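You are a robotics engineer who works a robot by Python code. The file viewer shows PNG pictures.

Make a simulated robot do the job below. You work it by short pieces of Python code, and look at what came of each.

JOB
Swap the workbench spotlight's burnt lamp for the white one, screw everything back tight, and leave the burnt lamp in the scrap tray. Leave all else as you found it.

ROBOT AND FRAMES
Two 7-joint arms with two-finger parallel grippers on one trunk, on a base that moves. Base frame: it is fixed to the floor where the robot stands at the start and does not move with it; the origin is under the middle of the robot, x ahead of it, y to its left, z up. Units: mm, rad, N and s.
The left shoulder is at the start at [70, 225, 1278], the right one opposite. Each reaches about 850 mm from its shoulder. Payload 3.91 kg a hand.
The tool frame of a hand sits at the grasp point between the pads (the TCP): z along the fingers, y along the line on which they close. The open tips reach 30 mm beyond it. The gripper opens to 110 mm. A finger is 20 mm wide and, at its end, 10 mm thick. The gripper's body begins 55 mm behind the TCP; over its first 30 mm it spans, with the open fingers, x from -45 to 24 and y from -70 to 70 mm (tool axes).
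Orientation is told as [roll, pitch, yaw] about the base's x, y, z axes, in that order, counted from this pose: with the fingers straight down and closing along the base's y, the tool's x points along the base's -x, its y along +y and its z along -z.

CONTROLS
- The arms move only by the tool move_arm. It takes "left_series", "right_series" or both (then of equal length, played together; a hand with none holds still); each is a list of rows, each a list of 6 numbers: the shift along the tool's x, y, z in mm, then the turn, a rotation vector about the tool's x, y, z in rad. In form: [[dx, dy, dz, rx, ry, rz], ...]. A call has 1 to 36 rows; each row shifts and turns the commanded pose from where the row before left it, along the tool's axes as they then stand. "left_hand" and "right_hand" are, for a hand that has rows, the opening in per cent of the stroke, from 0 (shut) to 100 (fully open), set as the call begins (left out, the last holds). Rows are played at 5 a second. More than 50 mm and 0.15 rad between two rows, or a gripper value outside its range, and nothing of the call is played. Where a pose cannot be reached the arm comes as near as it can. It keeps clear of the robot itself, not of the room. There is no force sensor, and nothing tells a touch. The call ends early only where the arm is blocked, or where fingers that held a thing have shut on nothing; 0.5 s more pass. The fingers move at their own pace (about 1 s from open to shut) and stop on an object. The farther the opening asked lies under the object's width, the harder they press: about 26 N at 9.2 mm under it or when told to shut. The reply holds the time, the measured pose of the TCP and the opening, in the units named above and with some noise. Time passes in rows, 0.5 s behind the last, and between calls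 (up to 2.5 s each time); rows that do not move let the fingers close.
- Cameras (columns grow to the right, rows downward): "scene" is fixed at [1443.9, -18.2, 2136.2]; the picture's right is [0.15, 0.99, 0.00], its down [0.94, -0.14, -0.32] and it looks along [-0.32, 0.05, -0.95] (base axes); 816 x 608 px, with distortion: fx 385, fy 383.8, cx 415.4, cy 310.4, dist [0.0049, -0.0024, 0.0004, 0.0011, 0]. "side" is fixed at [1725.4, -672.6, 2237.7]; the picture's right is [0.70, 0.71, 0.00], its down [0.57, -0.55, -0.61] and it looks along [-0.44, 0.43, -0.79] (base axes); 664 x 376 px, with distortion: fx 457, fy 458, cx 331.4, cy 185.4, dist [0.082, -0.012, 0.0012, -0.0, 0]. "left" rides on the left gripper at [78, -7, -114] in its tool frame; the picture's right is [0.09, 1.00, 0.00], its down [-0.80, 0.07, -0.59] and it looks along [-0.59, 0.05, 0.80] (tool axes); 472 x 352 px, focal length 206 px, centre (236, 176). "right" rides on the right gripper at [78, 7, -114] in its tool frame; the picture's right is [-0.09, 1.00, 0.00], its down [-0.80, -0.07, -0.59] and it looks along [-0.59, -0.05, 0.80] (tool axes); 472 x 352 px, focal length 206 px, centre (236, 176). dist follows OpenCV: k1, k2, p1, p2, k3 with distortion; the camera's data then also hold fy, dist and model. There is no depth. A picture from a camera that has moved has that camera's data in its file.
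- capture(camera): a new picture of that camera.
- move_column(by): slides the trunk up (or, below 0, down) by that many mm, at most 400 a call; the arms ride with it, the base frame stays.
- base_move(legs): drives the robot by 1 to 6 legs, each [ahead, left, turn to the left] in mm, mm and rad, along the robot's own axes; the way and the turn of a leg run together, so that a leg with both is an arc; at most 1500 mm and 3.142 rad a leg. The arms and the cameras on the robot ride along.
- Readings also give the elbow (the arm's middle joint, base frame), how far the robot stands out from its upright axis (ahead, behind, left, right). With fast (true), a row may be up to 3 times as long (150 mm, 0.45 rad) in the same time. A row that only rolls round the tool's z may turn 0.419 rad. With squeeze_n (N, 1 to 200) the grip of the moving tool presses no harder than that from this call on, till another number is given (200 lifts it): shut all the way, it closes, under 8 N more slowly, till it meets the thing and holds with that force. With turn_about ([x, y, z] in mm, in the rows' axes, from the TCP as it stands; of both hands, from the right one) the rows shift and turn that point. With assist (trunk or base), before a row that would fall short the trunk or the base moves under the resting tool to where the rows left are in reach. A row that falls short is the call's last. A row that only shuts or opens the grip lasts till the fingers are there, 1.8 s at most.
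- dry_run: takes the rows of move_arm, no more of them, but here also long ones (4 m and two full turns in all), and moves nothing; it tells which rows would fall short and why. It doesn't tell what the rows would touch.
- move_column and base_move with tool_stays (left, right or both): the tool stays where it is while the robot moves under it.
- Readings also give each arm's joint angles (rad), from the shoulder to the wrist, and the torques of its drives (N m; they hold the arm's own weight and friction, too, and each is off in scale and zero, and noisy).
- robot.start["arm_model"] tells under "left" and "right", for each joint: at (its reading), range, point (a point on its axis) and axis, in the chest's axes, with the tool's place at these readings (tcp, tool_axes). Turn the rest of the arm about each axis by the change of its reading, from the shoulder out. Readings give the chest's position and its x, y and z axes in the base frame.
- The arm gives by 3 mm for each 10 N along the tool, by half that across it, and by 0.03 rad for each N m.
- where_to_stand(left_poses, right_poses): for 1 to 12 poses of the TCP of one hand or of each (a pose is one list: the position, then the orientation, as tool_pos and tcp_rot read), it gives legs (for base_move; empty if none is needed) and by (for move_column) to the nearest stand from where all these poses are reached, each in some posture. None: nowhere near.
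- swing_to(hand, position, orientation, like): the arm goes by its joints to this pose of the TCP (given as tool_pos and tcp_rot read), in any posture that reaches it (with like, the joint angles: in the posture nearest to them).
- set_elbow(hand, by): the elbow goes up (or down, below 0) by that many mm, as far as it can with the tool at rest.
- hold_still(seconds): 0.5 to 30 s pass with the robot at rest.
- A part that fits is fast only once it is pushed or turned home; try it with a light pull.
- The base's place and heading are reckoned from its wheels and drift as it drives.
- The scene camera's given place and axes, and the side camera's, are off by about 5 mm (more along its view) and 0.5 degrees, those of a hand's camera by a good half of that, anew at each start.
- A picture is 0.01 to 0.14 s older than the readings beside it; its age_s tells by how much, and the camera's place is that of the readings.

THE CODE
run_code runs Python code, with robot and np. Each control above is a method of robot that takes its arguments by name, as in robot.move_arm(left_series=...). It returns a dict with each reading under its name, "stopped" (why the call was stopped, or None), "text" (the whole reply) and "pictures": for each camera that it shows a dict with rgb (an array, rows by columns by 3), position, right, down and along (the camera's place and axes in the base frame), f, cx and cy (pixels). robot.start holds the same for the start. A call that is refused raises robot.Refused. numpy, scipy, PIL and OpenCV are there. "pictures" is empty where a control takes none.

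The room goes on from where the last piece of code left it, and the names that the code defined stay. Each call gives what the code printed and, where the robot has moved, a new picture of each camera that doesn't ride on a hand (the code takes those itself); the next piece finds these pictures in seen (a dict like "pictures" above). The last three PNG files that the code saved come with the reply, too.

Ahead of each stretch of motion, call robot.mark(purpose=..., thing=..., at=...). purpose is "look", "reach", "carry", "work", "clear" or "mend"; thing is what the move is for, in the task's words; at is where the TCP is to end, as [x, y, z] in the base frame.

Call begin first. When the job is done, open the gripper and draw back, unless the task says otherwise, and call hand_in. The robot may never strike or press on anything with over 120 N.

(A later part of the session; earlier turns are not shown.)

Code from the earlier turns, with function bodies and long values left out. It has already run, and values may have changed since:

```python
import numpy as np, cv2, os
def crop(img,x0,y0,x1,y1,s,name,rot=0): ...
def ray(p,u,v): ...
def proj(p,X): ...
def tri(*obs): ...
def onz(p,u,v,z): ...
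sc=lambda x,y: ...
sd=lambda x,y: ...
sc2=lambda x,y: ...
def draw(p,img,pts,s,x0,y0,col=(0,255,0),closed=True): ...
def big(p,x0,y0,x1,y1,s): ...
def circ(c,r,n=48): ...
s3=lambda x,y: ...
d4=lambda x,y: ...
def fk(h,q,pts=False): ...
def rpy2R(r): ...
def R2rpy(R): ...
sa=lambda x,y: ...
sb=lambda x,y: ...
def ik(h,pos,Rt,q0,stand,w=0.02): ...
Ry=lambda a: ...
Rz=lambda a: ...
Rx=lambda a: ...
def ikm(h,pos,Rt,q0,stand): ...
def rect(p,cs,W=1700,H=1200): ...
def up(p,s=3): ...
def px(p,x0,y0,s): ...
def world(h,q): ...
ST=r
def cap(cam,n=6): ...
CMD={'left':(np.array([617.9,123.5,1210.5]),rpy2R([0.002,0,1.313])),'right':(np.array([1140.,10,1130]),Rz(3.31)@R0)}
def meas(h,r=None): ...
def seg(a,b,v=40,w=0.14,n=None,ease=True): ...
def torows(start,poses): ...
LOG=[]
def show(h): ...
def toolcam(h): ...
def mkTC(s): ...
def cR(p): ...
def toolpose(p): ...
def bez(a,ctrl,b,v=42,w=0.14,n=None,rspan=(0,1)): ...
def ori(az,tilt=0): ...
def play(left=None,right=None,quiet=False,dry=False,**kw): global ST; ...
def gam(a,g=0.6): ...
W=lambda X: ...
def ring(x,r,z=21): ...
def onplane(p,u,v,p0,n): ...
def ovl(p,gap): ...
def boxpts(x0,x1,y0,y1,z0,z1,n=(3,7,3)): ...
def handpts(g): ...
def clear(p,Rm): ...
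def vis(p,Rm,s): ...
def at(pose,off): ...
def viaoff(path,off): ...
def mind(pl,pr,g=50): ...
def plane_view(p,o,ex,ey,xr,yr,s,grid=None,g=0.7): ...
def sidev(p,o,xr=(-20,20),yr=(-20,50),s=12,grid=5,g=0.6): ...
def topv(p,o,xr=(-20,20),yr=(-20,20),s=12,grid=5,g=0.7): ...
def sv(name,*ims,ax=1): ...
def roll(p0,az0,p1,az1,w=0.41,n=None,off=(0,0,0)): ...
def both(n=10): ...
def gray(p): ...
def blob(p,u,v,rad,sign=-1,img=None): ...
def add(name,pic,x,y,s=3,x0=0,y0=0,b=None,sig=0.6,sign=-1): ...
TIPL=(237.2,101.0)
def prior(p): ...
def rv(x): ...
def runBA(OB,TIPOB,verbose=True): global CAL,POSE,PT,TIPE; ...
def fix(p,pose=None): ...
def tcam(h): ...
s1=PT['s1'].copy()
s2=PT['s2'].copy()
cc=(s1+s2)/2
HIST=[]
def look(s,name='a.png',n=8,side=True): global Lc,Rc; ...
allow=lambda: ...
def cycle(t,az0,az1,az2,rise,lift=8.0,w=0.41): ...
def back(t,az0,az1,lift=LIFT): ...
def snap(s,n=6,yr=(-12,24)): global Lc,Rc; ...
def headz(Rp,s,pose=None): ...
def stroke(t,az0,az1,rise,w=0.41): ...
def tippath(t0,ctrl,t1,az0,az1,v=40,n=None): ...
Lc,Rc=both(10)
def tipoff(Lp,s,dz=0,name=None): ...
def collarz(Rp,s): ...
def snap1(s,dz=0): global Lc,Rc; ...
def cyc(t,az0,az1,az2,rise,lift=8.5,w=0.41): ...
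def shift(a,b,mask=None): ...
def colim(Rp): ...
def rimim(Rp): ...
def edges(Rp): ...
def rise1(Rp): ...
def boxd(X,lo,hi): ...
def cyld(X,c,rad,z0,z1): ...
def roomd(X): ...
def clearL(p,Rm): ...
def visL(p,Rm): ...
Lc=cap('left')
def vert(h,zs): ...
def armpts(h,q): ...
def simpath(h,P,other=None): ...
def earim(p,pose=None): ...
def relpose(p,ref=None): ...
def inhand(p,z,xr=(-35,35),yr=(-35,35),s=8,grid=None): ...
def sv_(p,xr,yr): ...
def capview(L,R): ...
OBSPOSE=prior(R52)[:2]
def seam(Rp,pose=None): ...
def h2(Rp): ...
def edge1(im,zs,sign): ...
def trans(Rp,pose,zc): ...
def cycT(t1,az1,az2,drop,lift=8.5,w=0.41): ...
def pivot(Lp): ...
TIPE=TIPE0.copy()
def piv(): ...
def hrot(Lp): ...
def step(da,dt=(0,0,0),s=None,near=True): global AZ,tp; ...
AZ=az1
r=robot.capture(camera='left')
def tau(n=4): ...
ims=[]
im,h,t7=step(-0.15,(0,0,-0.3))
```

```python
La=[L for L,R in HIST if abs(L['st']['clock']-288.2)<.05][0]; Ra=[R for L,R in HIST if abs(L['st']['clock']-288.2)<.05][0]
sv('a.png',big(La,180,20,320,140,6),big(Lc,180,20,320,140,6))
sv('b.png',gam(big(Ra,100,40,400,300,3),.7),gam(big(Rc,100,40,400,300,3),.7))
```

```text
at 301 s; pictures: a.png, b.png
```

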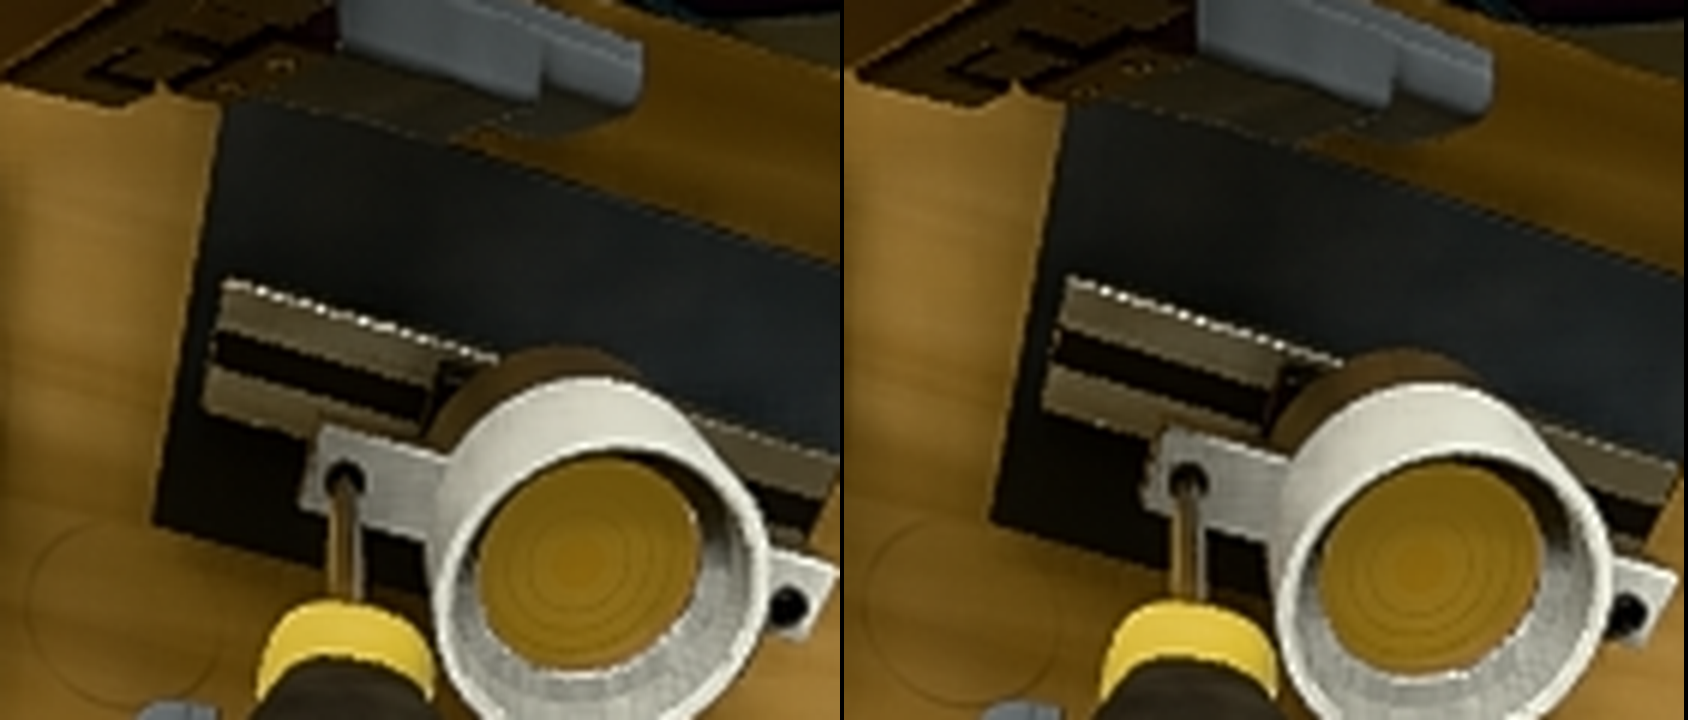

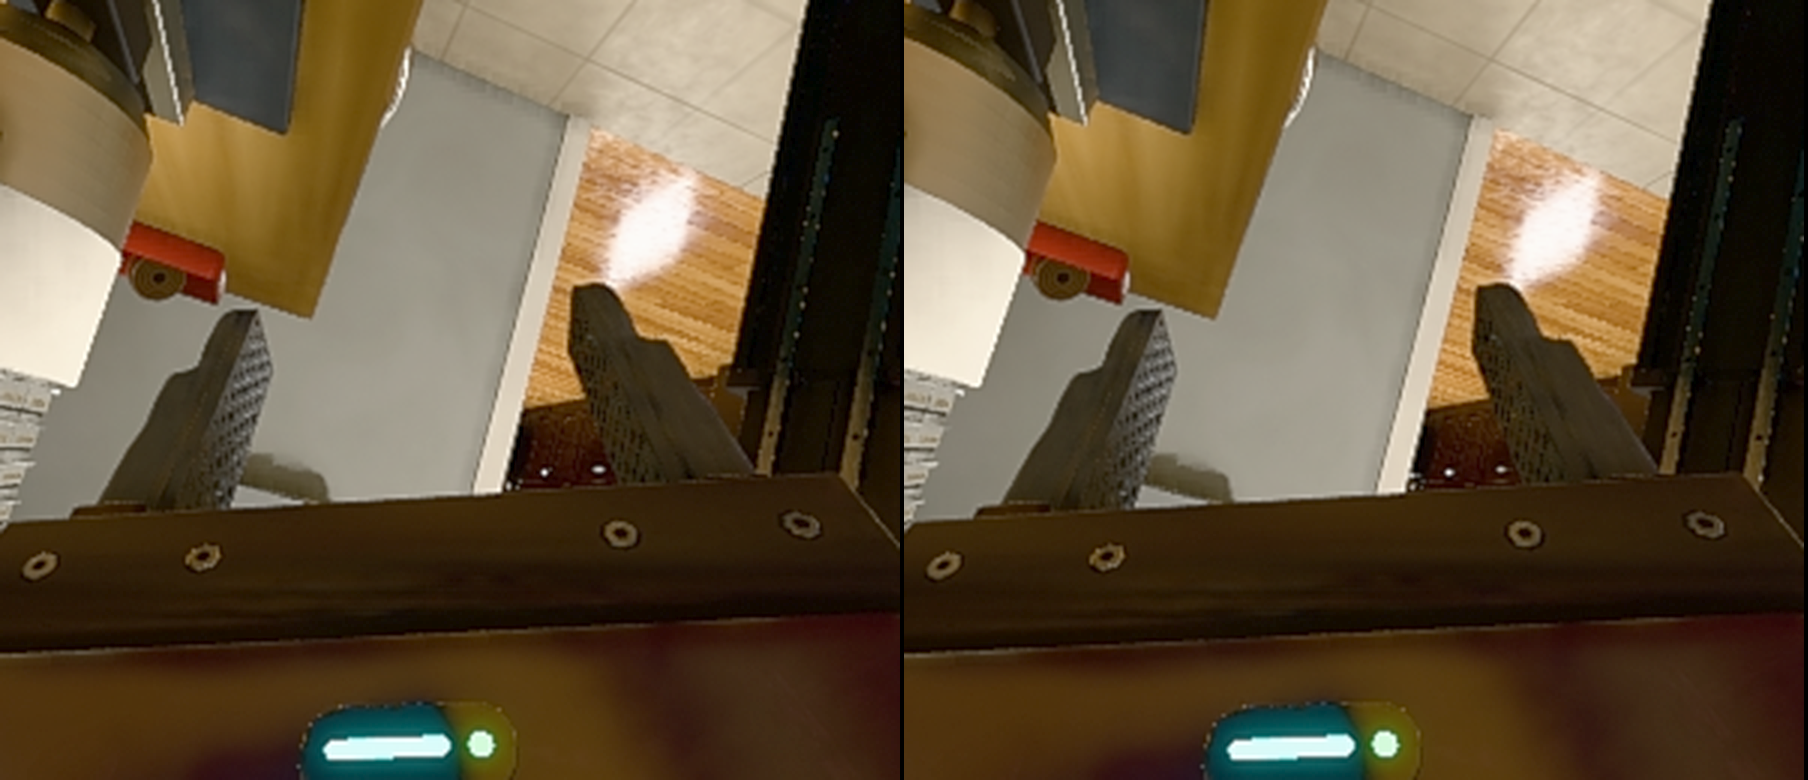

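```python
for c,s in LOG:
    if 20<s['clock']<42: print(s['clock'],s['left_tcp_rot'][2],s['left_joint torques'][6],np.round(at(c['left'],TIPE)[0],1))
robot.mark(purpose='work',thing='near screw of the spotlight cap',at=list(map(float,CMD['left'][0])))
im,h,t7=step(-0.16,(0,0,-0.3)); ims.append(im)
sv('a.png',*ims)
sv('b.png',*[gam(big(L,205,140,275,200,8),.8) for L,R in HIST[-len(ims):]])
```

```text
20.2 -0.233 -0.16 [ 800.5    1.1 1184.2]
22.0 -0.24 -0.28 [ 856.3  -11.7 1115.9]
23.1 -0.24 -0.29 [ 855.8   -9.8 1115.2]
29.3 -1.696 -0.24 [ 884.3   17.5 1059.1]
31.5 1.338 -0.21 [ 881.7   16.6 1047.1]
32.7 1.33 -0.21 [ 884.9   14.9 1035.1]
34.8 3.135 -0.26 [ 885.5   15.2 1030.1]
37.5 1.101 -0.24 [ 885.5   15.2 1030.6]
41.0 2.634 -0.24 [ 885.5   15.2 1037.6]
  t 301.4 tip [-0.24  1.1  -0.81]  cmd [ 0.    2.8  -4.89] yawerr [-0. -0.  9.] tau [11.71, 7.06, 2.8, -6.98, 0.27, 0.08, -0.67] 32.5
   AZ -4.74 h -0.23 pivot 1.7 handle 6.8 tau7 -0.67
at 301 s; pictures: scene, side, a.png, b.png
```

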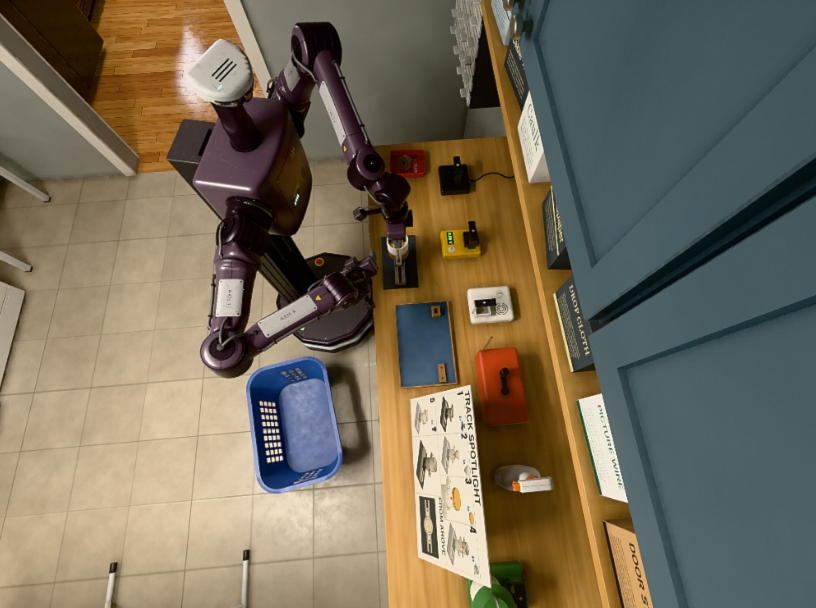

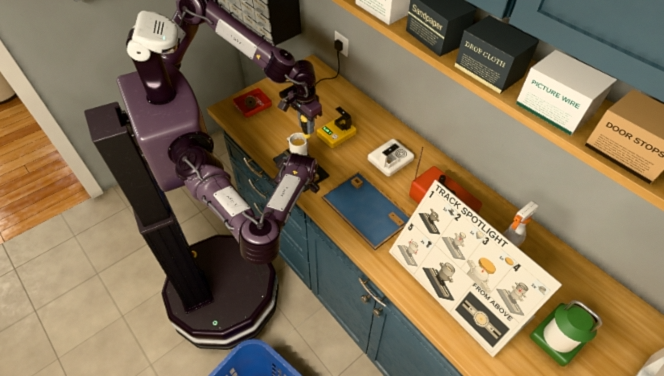

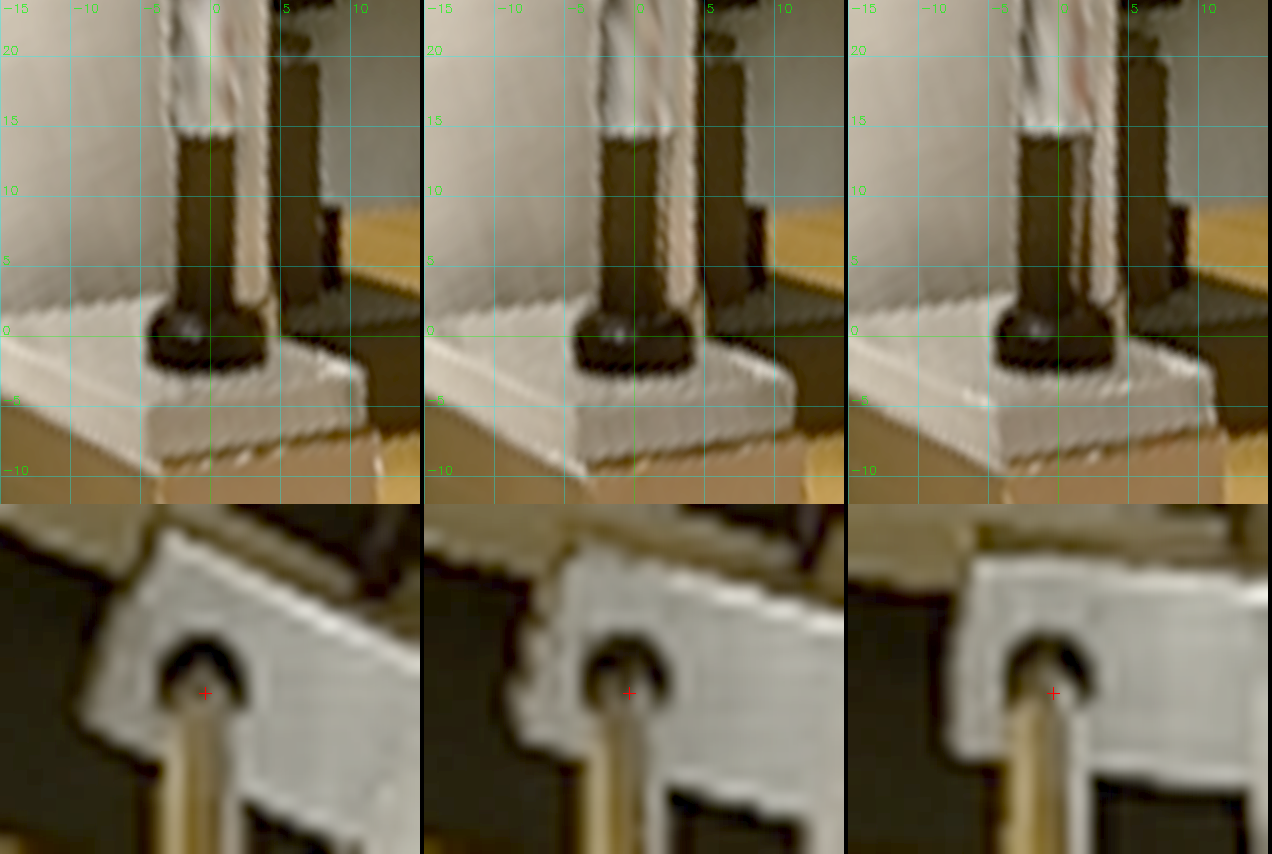

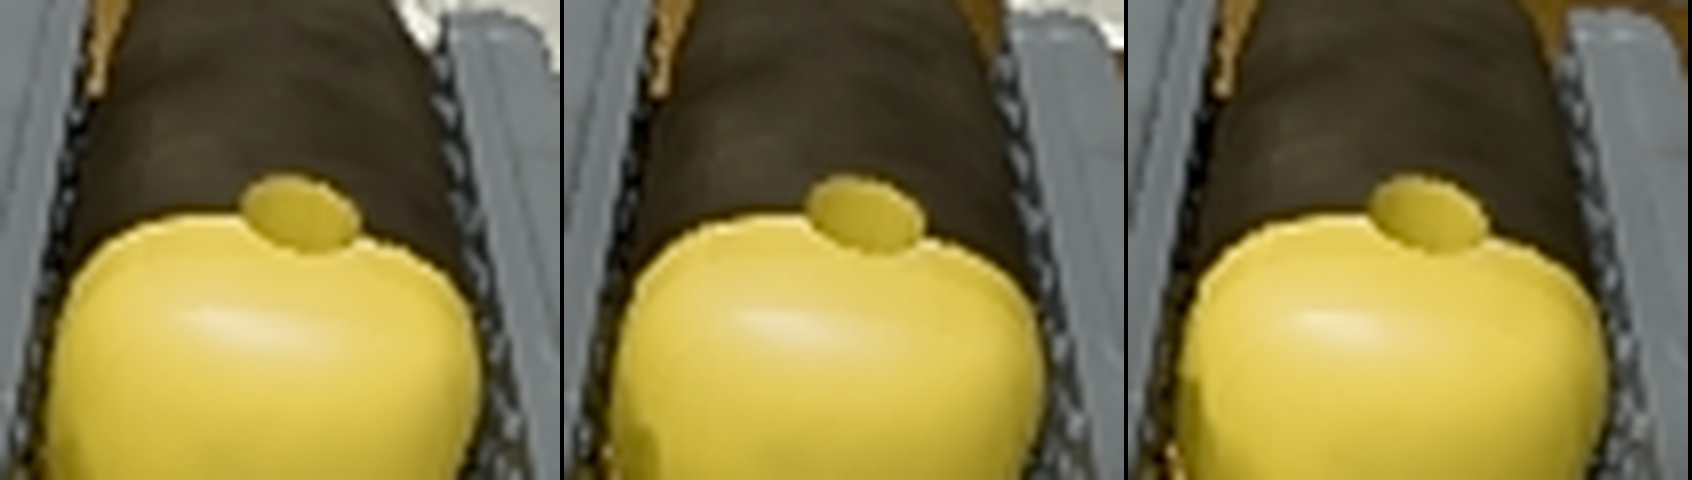

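```python
robot.mark(purpose='work',thing='near screw of the spotlight cap',at=list(map(float,CMD['left'][0])))
im,h,t7=step(-0.18,(0,0,-0.2)); ims.append(im)
print(ST['text'])
sv('a.png',*ims)
sv('b.png',*[gam(big(L,205,140,275,200,6),.8) for L,R in HIST[-len(ims):]])
La=[L for L,R in HIST if abs(L['st']['clock']-289.0)<.05][0]
sv('c.png',big(La,180,20,320,140,6),big(Lc,180,20,320,140,6))
```

```text
t 302.0 tip [-0.33  1.35 -0.43]  cmd [ 0.    2.8  -5.09] yawerr [-2. -1.  5.] tau [11.5, 8.22, 2.33, -6.61, 0.16, 0.13, -0.64] 31.6
   AZ -4.92 h -0.35 pivot -0.9 handle 3.4 tau7 -0.64
clock: 302.0
left_tool_pos: [884.8, 14.6, 1192.2]
left_tcp_rot: [0.0, 0.001, 1.369]
left_finger_gap: 31.6
left_joint angles: [2.609, -0.243, -2.253, 1.485, -0.565, 1.061, -2.707]
left_joint torques: [11.5, 8.22, 2.33, -6.61, 0.16, 0.13, -0.64]
left_elbow: [587.9, -127.2, 1518.7]
right_tool_pos: [889.7, -106.3, 1051.5]
right_tcp_rot: [-0.443, -0.726, -2.562]
right_finger_gap: 78.6
right_joint angles: [2.032, 1.41, -2.196, 2.3, -0.838, 0.579, 0.349]
right_joint torques: [8.15, -4.01, 6.42, 0.4, 1.11, 0.52, 0.05]
right_elbow: [1197.6, -386.2, 1295.1]
left joints allow a turn about the tool's z of: [0.0, -6.283]
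trunk travel left (down, up): [-773.0, 167.0]
robot x, y, heading: [664.3, -381.5, 1.312]
stands out: [489.0, 265.0, 289.0, 593.0]
chest position: [666.2, -378.8, 1277.5]
chest axes: [[0.2554, 0.9668, -0.003], [-0.9668, 0.2554, 0.0023], [0.003, 0.0023, 1.0]]
at 302 s; pictures: scene, side, a.png, b.png, c.png
```

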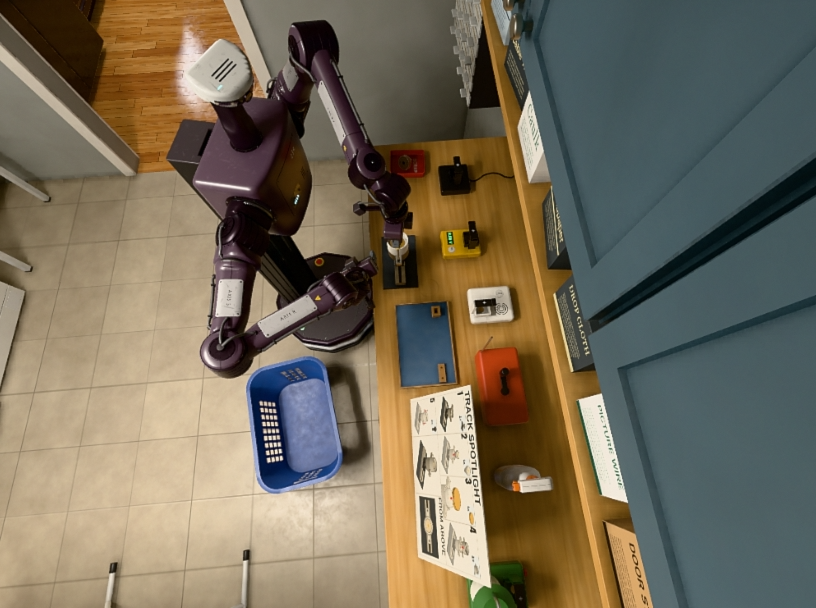

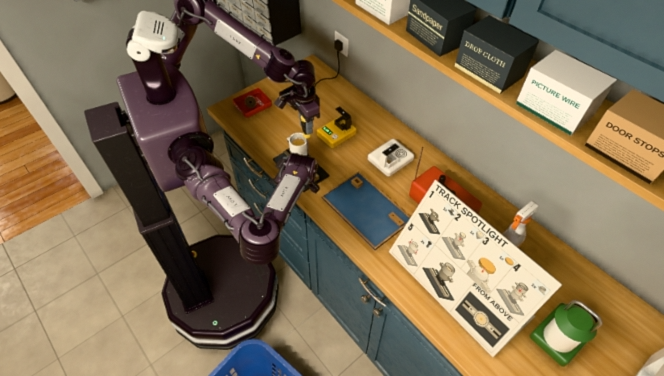

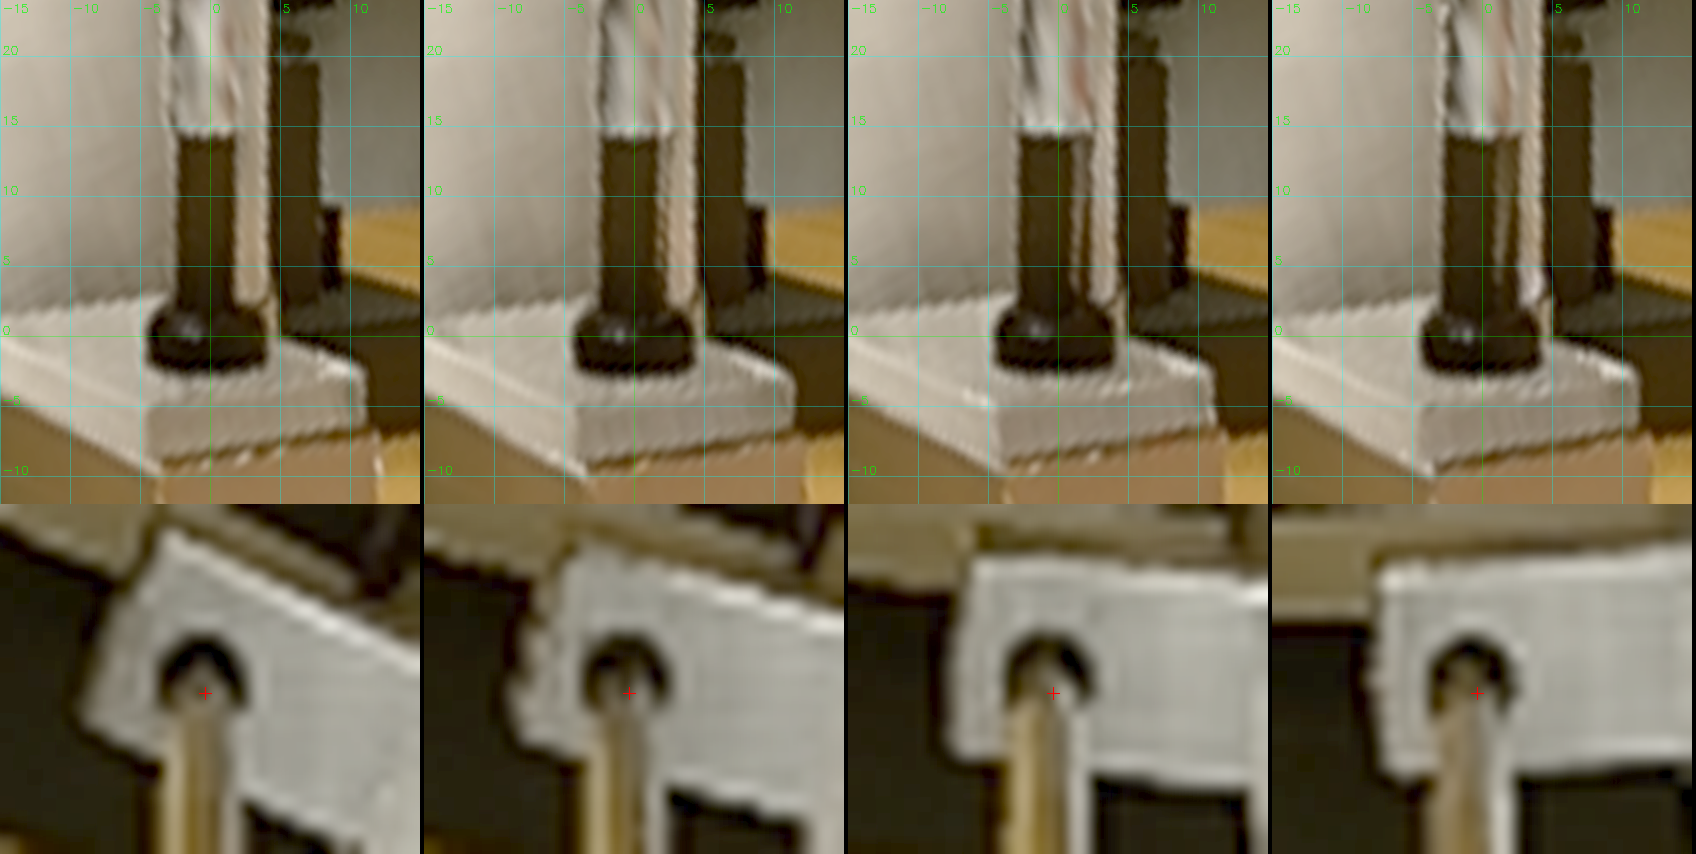

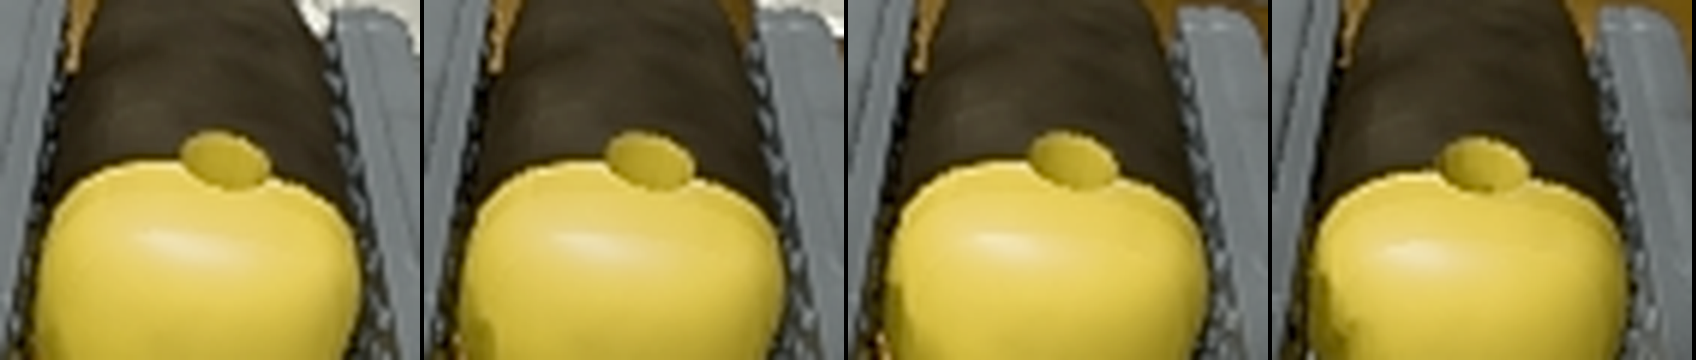

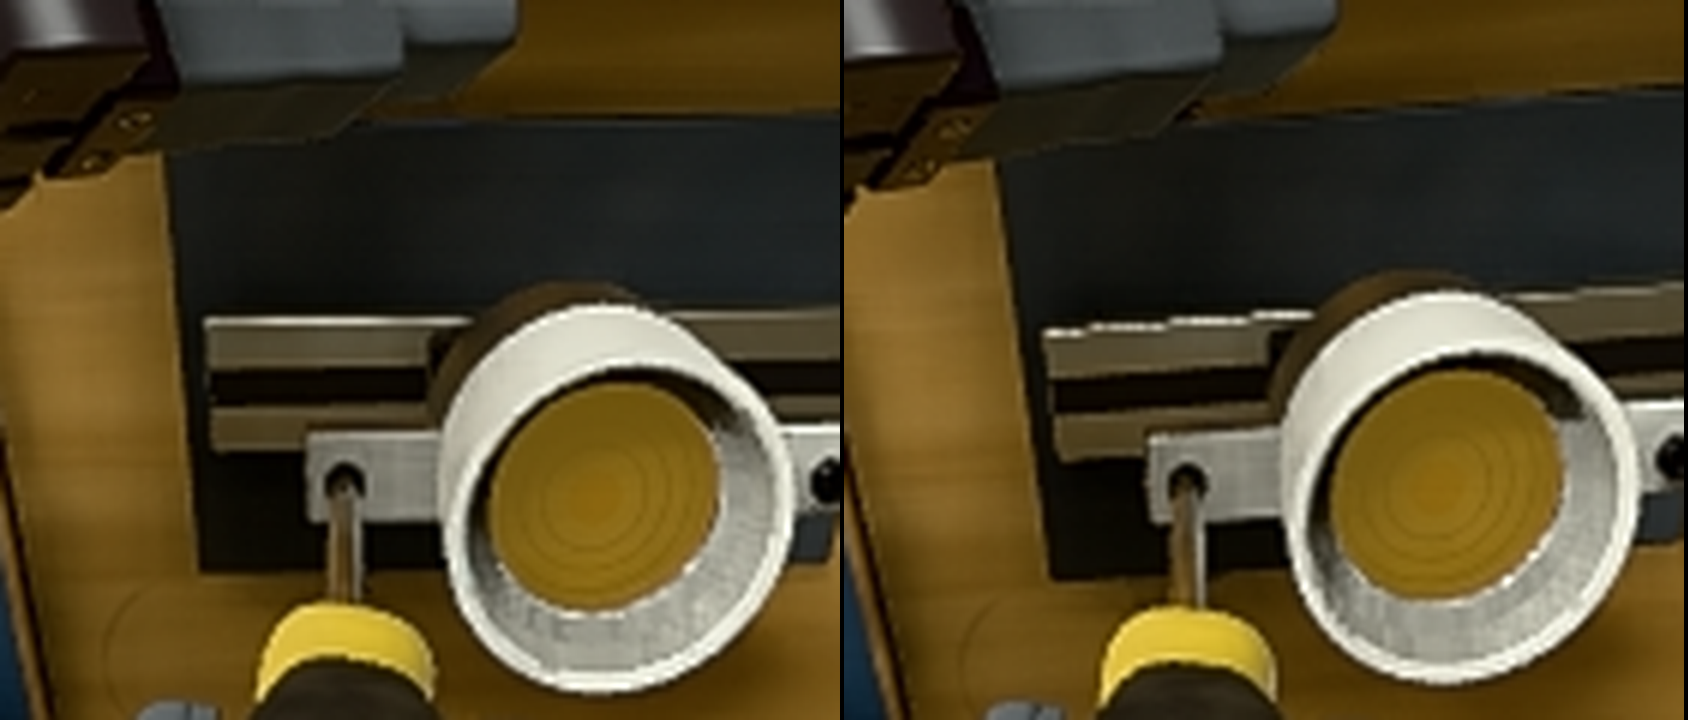

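```python
t0=at(CMD['left'],TIPE)[0]; u0=t0+[0,0,13]; t1=s1+[0.2,2.7,10.5]
P=roll(t0,AZ,u0,AZ+0.03,n=2,off=TIPE)+tippath(u0,[u0+[6,0,72],t1+[-6,0,72]],t1,AZ+0.03,1.0,n=16)
T=np.array([at(p,TIPE)[0] for p in P]); 
dd=[np.hypot(max(np.hypot(*(t[:2]-cc[:2]))-32.5,0),max(t[2]-1072,0)) for t in T]; print(np.round(dd,1))
play(left=P,dry=True)
```

```text
[19.2 19.2 19.4 18.8 16.4 11.8 12.  18.4 23.  25.  24.  20.3 14.2 12.5 16.3 18.8 19.5 19.3]
18 every row is in reach
at 302 s; pictures: scene, side
```

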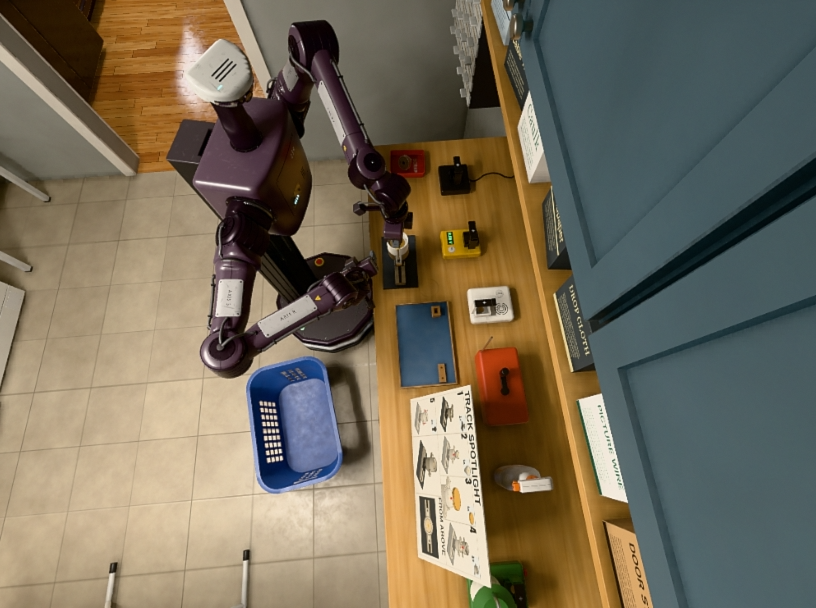

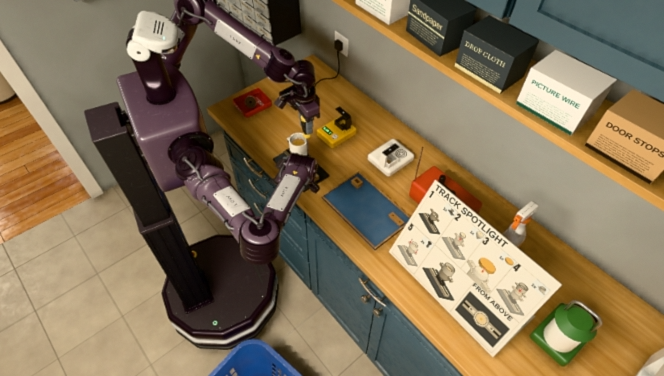

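```python
P=roll(t0,AZ,u0,AZ+0.03,n=2,off=TIPE)
robot.mark(purpose='reach',thing='far screw of the spotlight cap',at=list(map(float,at((t1,ori(1.0)),-TIPE)[0])))
play(left=P,quiet=True); AZ+=0.03
im=snap(s2,n=10); print(piv(),hrot(Lc))
l=fix(Lc); r=fix(Rc,OBSPOSE)
sv('a.png',im,sidev(r,s2,(-10,10),(-6,30),24),topv(l,s2+[0,0,2.5],(-10,10),(-10,10),24,5))
sv('b.png',big(Lc,190,80,290,230,6),big(HIST[-2][0],190,80,290,230,6),big(HIST[-3][0],190,80,290,230,6))
```

```text
t 303.0 tip [-2.61  0.37 10.78]  cmd [0.   2.8  7.91] yawerr [-5.  4. -5.] tau [11.88, 8.34, 2.05, -8.31, -0.08, 0.13, -0.29] 31.6
-1.1 3.4
at 303 s; pictures: scene, side, a.png, b.png
```

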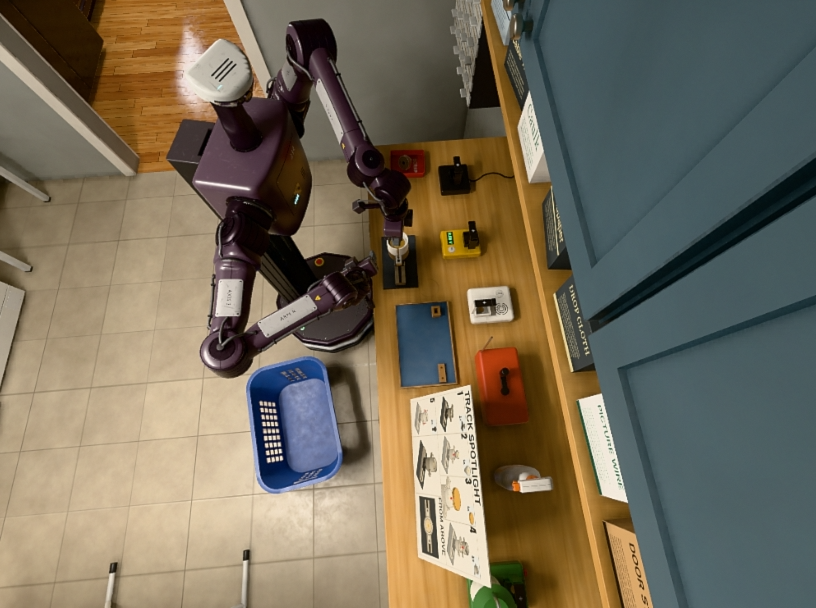

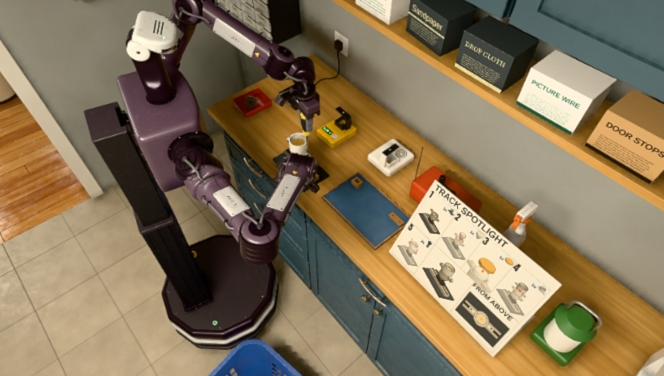

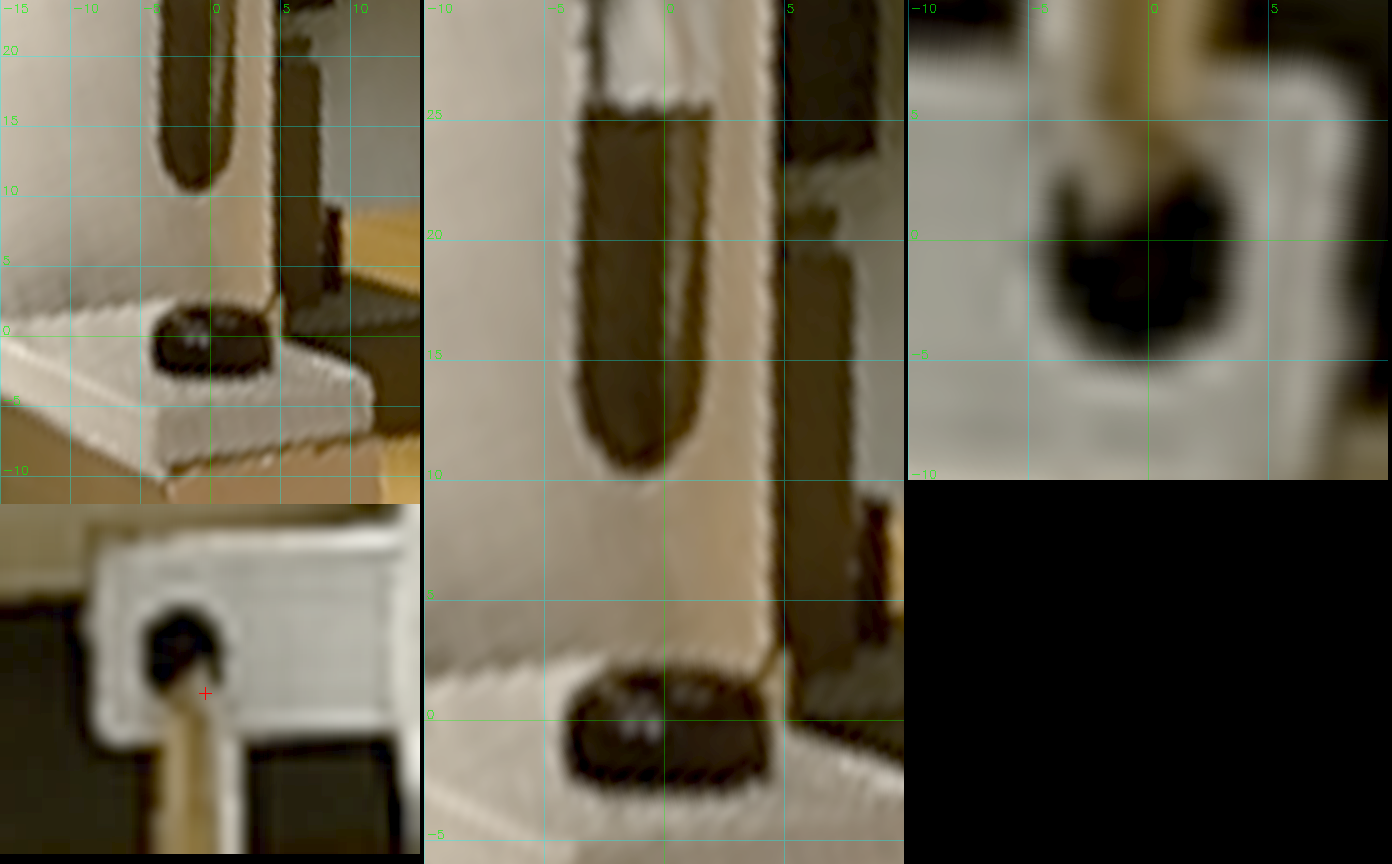

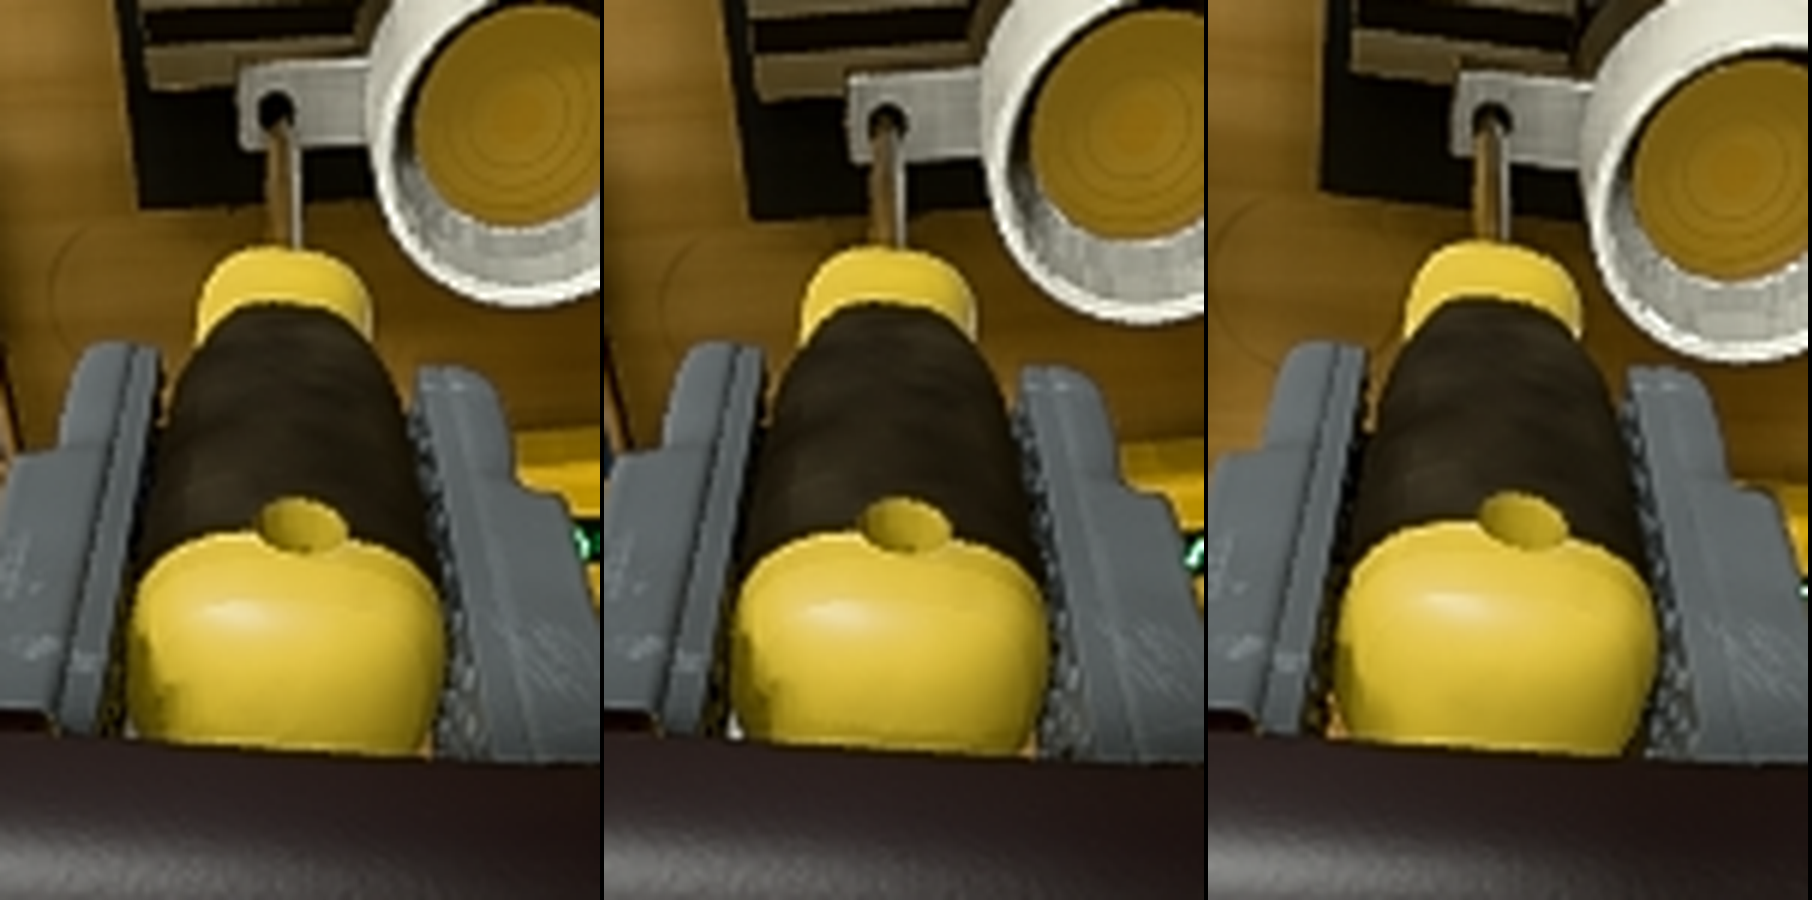

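```python
P=tippath(u0,[u0+[6,0,78],t1+[-6,0,78]],t1,AZ,1.0,n=16)
robot.mark(purpose='reach',thing='far screw of the spotlight cap',at=list(map(float,P[-1][0])))
play(left=P,quiet=True); AZ=1.0
cz,im=snap1(s1,6)
l=fix(Lc); tipw=at(l['tool'],TIPE)[0]
sv('a.png',topv(l,s1+[0,0,6],(-13,13),(-13,13),20,5),topv(l,np.array([s1[0],s1[1],tipw[2]]),(-13,13),(-13,13),20,5),gam(big(Lc,223,88,253,113,16),.6))
sv('b.png',sidev(fix(Rc,OBSPOSE),s1,(-40,40),(-10,140),6))
```

```text
Traceback (most recent call last):
  File "code110", line 3, in <module>
    play(left=P,quiet=True); AZ=1.0
    ~~~~^^^^^^^^^^^^^^^^^^^
  File "code19", line 19, in play
    r=robot.move_arm(**kw); ST=r
Refused: row 1 steps farther than a row can; nothing moved
at 303 s; pictures: scene, side
```

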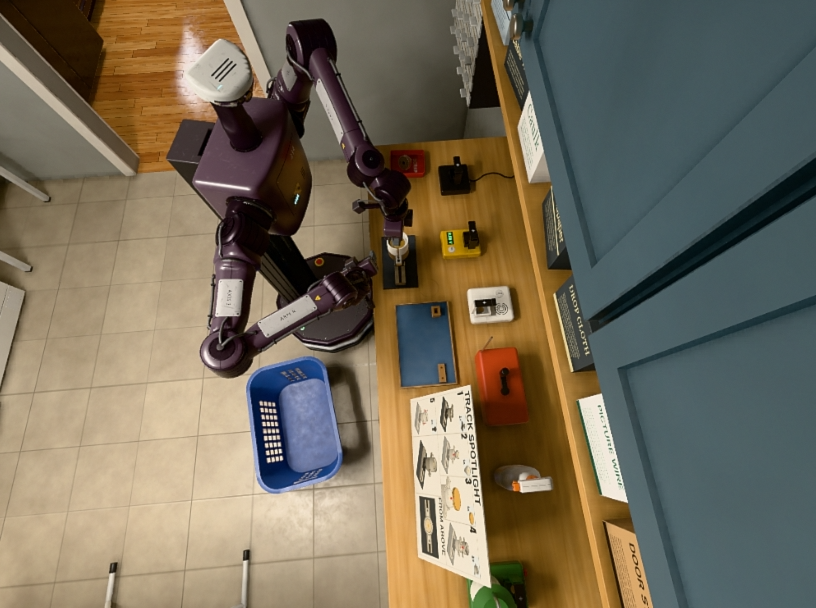

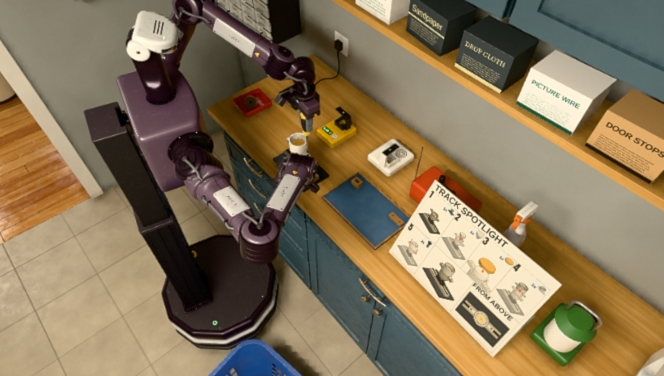

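```python
azm=AZ+12*0.146
P=tippath(u0,[u0+[6,0,78],t1+[-6,0,78]],t1+[0,0,2],AZ,azm,n=12)+roll(t1+[0,0,2],azm,t1,1.0,off=TIPE)
robot.mark(purpose='reach',thing='far screw of the spotlight cap',at=list(map(float,P[-1][0])))
play(left=P,quiet=True); AZ=1.0
cz,im=snap1(s1,6)
l=fix(Lc); tipw=at(l['tool'],TIPE)[0]
sv('a.png',topv(l,s1+[0,0,6],(-13,13),(-13,13),20,5),topv(l,np.array([s1[0],s1[1],tipw[2]]),(-13,13),(-13,13),20,5),gam(big(Lc,223,88,253,113,16),.6))
sv('b.png',sidev(fix(Rc,OBSPOSE),s1,(-40,40),(-10,140),6))
```

```text
t 308.7 collar 115.53 tip [-0.25 -1.11 11.14]  cmd [ 0.2  2.7 10.5] roterr [-2. -3. -4.] tau [14.07, 2.7, 6.36, -6.27, -0.29, 0.1, -0.25] 31.6
at 309 s; pictures: scene, side, a.png, b.png
```

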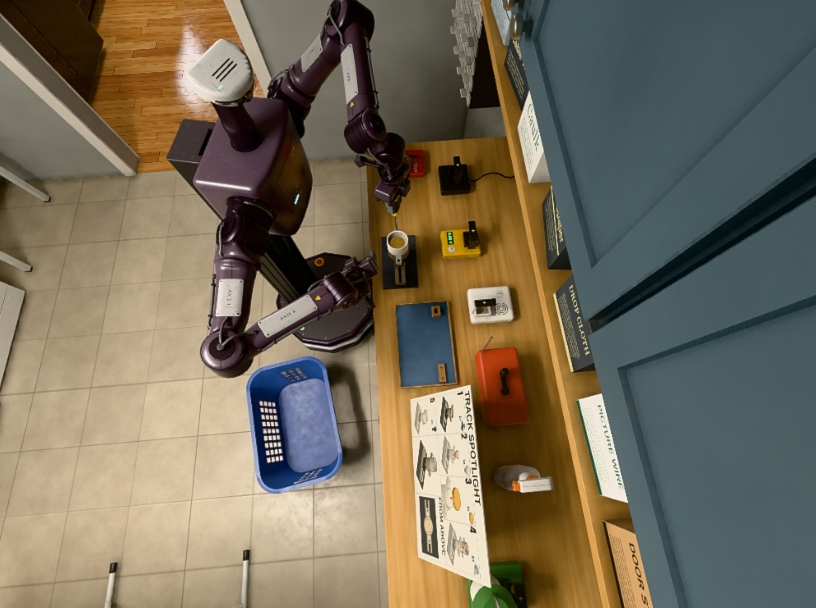

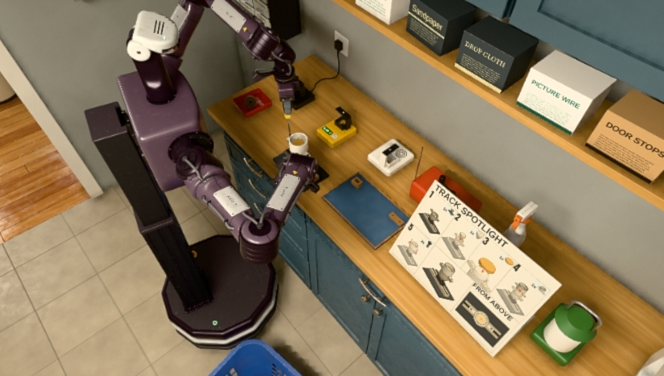

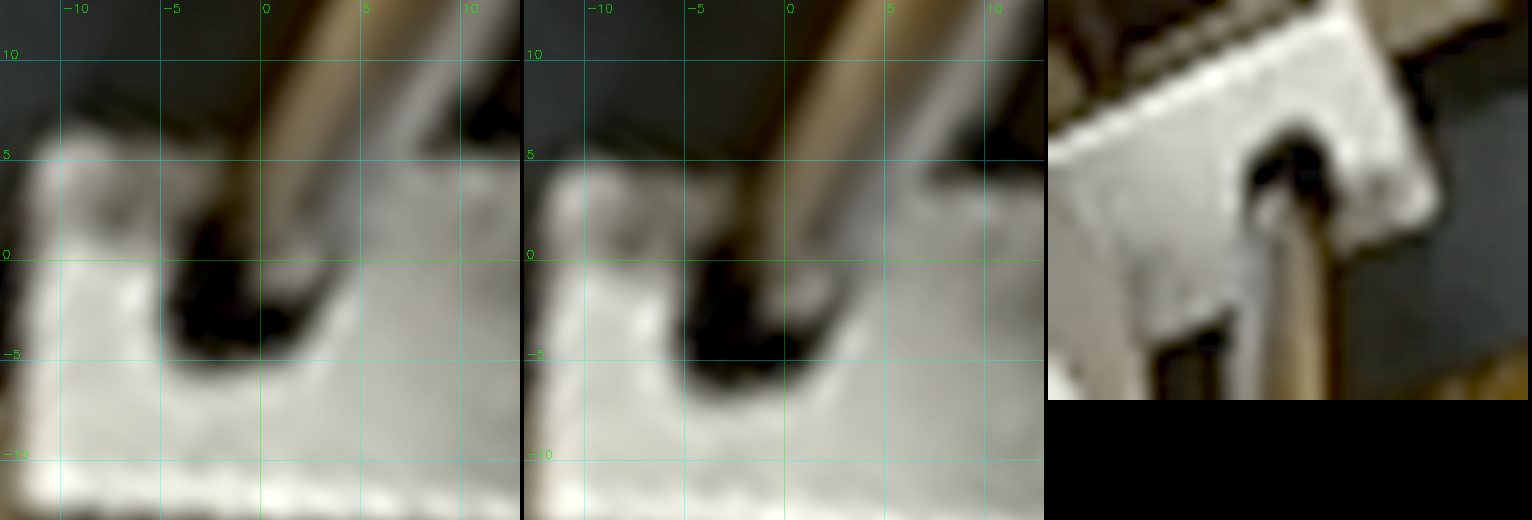

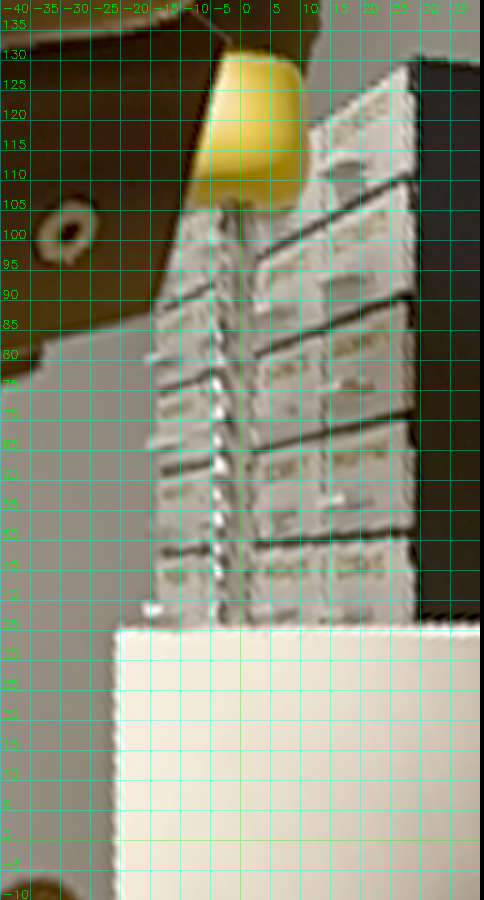

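```python
def hF(Rp):
    f=fix(Rp,OBSPOSE)
    im=sidev(f,s1,(-2,5),(114,136),10,None,1.0).astype(float)[...,:2].mean(2).mean(1); zs=136-(np.arange(len(im))+.5)/10
    d=np.clip(np.gradient(im),0,None); d=np.where(d>d.max()*.4,d,0); e=float((d*zs).sum()/d.sum())
    im=sidev(f,s1,(-20,-8),(31,41),10,None,1.0).astype(float).mean(2).mean(1); zs=41-(np.arange(len(im))+.5)/10
    im=sidev(f,s1,(31,45),(31,41),10,None,1.0).astype(float).mean(2).mean(1)
    d=np.clip(np.gradient(im),0,None); d=np.where(d>d.max()*.4,d,0); e2=float((d*zs).sum()/d.sum())
    return e-e2
HF0=hF(Rc)-11.1; print(HF0)
def snapF(dz=3):
    cz,im=snap1(s1,dz)
    a=gam(big(Lc,223,88,253,113,12),.6); cv2.drawMarker(a,(int((TIPL[0]+.5-223)*12),int((TIPL[1]+.5-88)*12)),(255,0,0),0,12,1)
    b=sidev(fix(Rc,OBSPOSE),s1,(-20,20),(90,135),9)
    im=np.pad(im,((0,0),(0,360-im.shape[1]),(0,0)))
    return np.vstack([b,a,im]),hF(Rc)-HF0
t0=at(CMD['left'],TIPE)[0]; ta=s1+[0,2.6,3.8]; tb=s1+[0,2.6,0.4]
P=roll(t0,AZ,ta,AZ,n=2,off=TIPE)+roll(ta,AZ,tb,-0.7,w=0.3,off=TIPE)
robot.mark(purpose='work',thing='far screw of the spotlight cap',at=list(map(float,P[-1][0])))
play(left=P,quiet=True); AZ=-0.7; tp=tb
im,h=snapF(5); print(h,piv(),hrot(Lc)); ims=[im]
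sv('a.png',im)
```

```text
84.19760346734745
  t 310.8 collar 107.78 tip [0.57 0.31 3.22]  cmd [0.  2.6 0.4] roterr [ 3. -6. -0.] tau [10.52, 2.65, 3.42, -5.79, -0.5, 0.13, -0.28] 31.6
1.53659629399192 -0.6 None
at 311 s; pictures: scene, side, a.png
```

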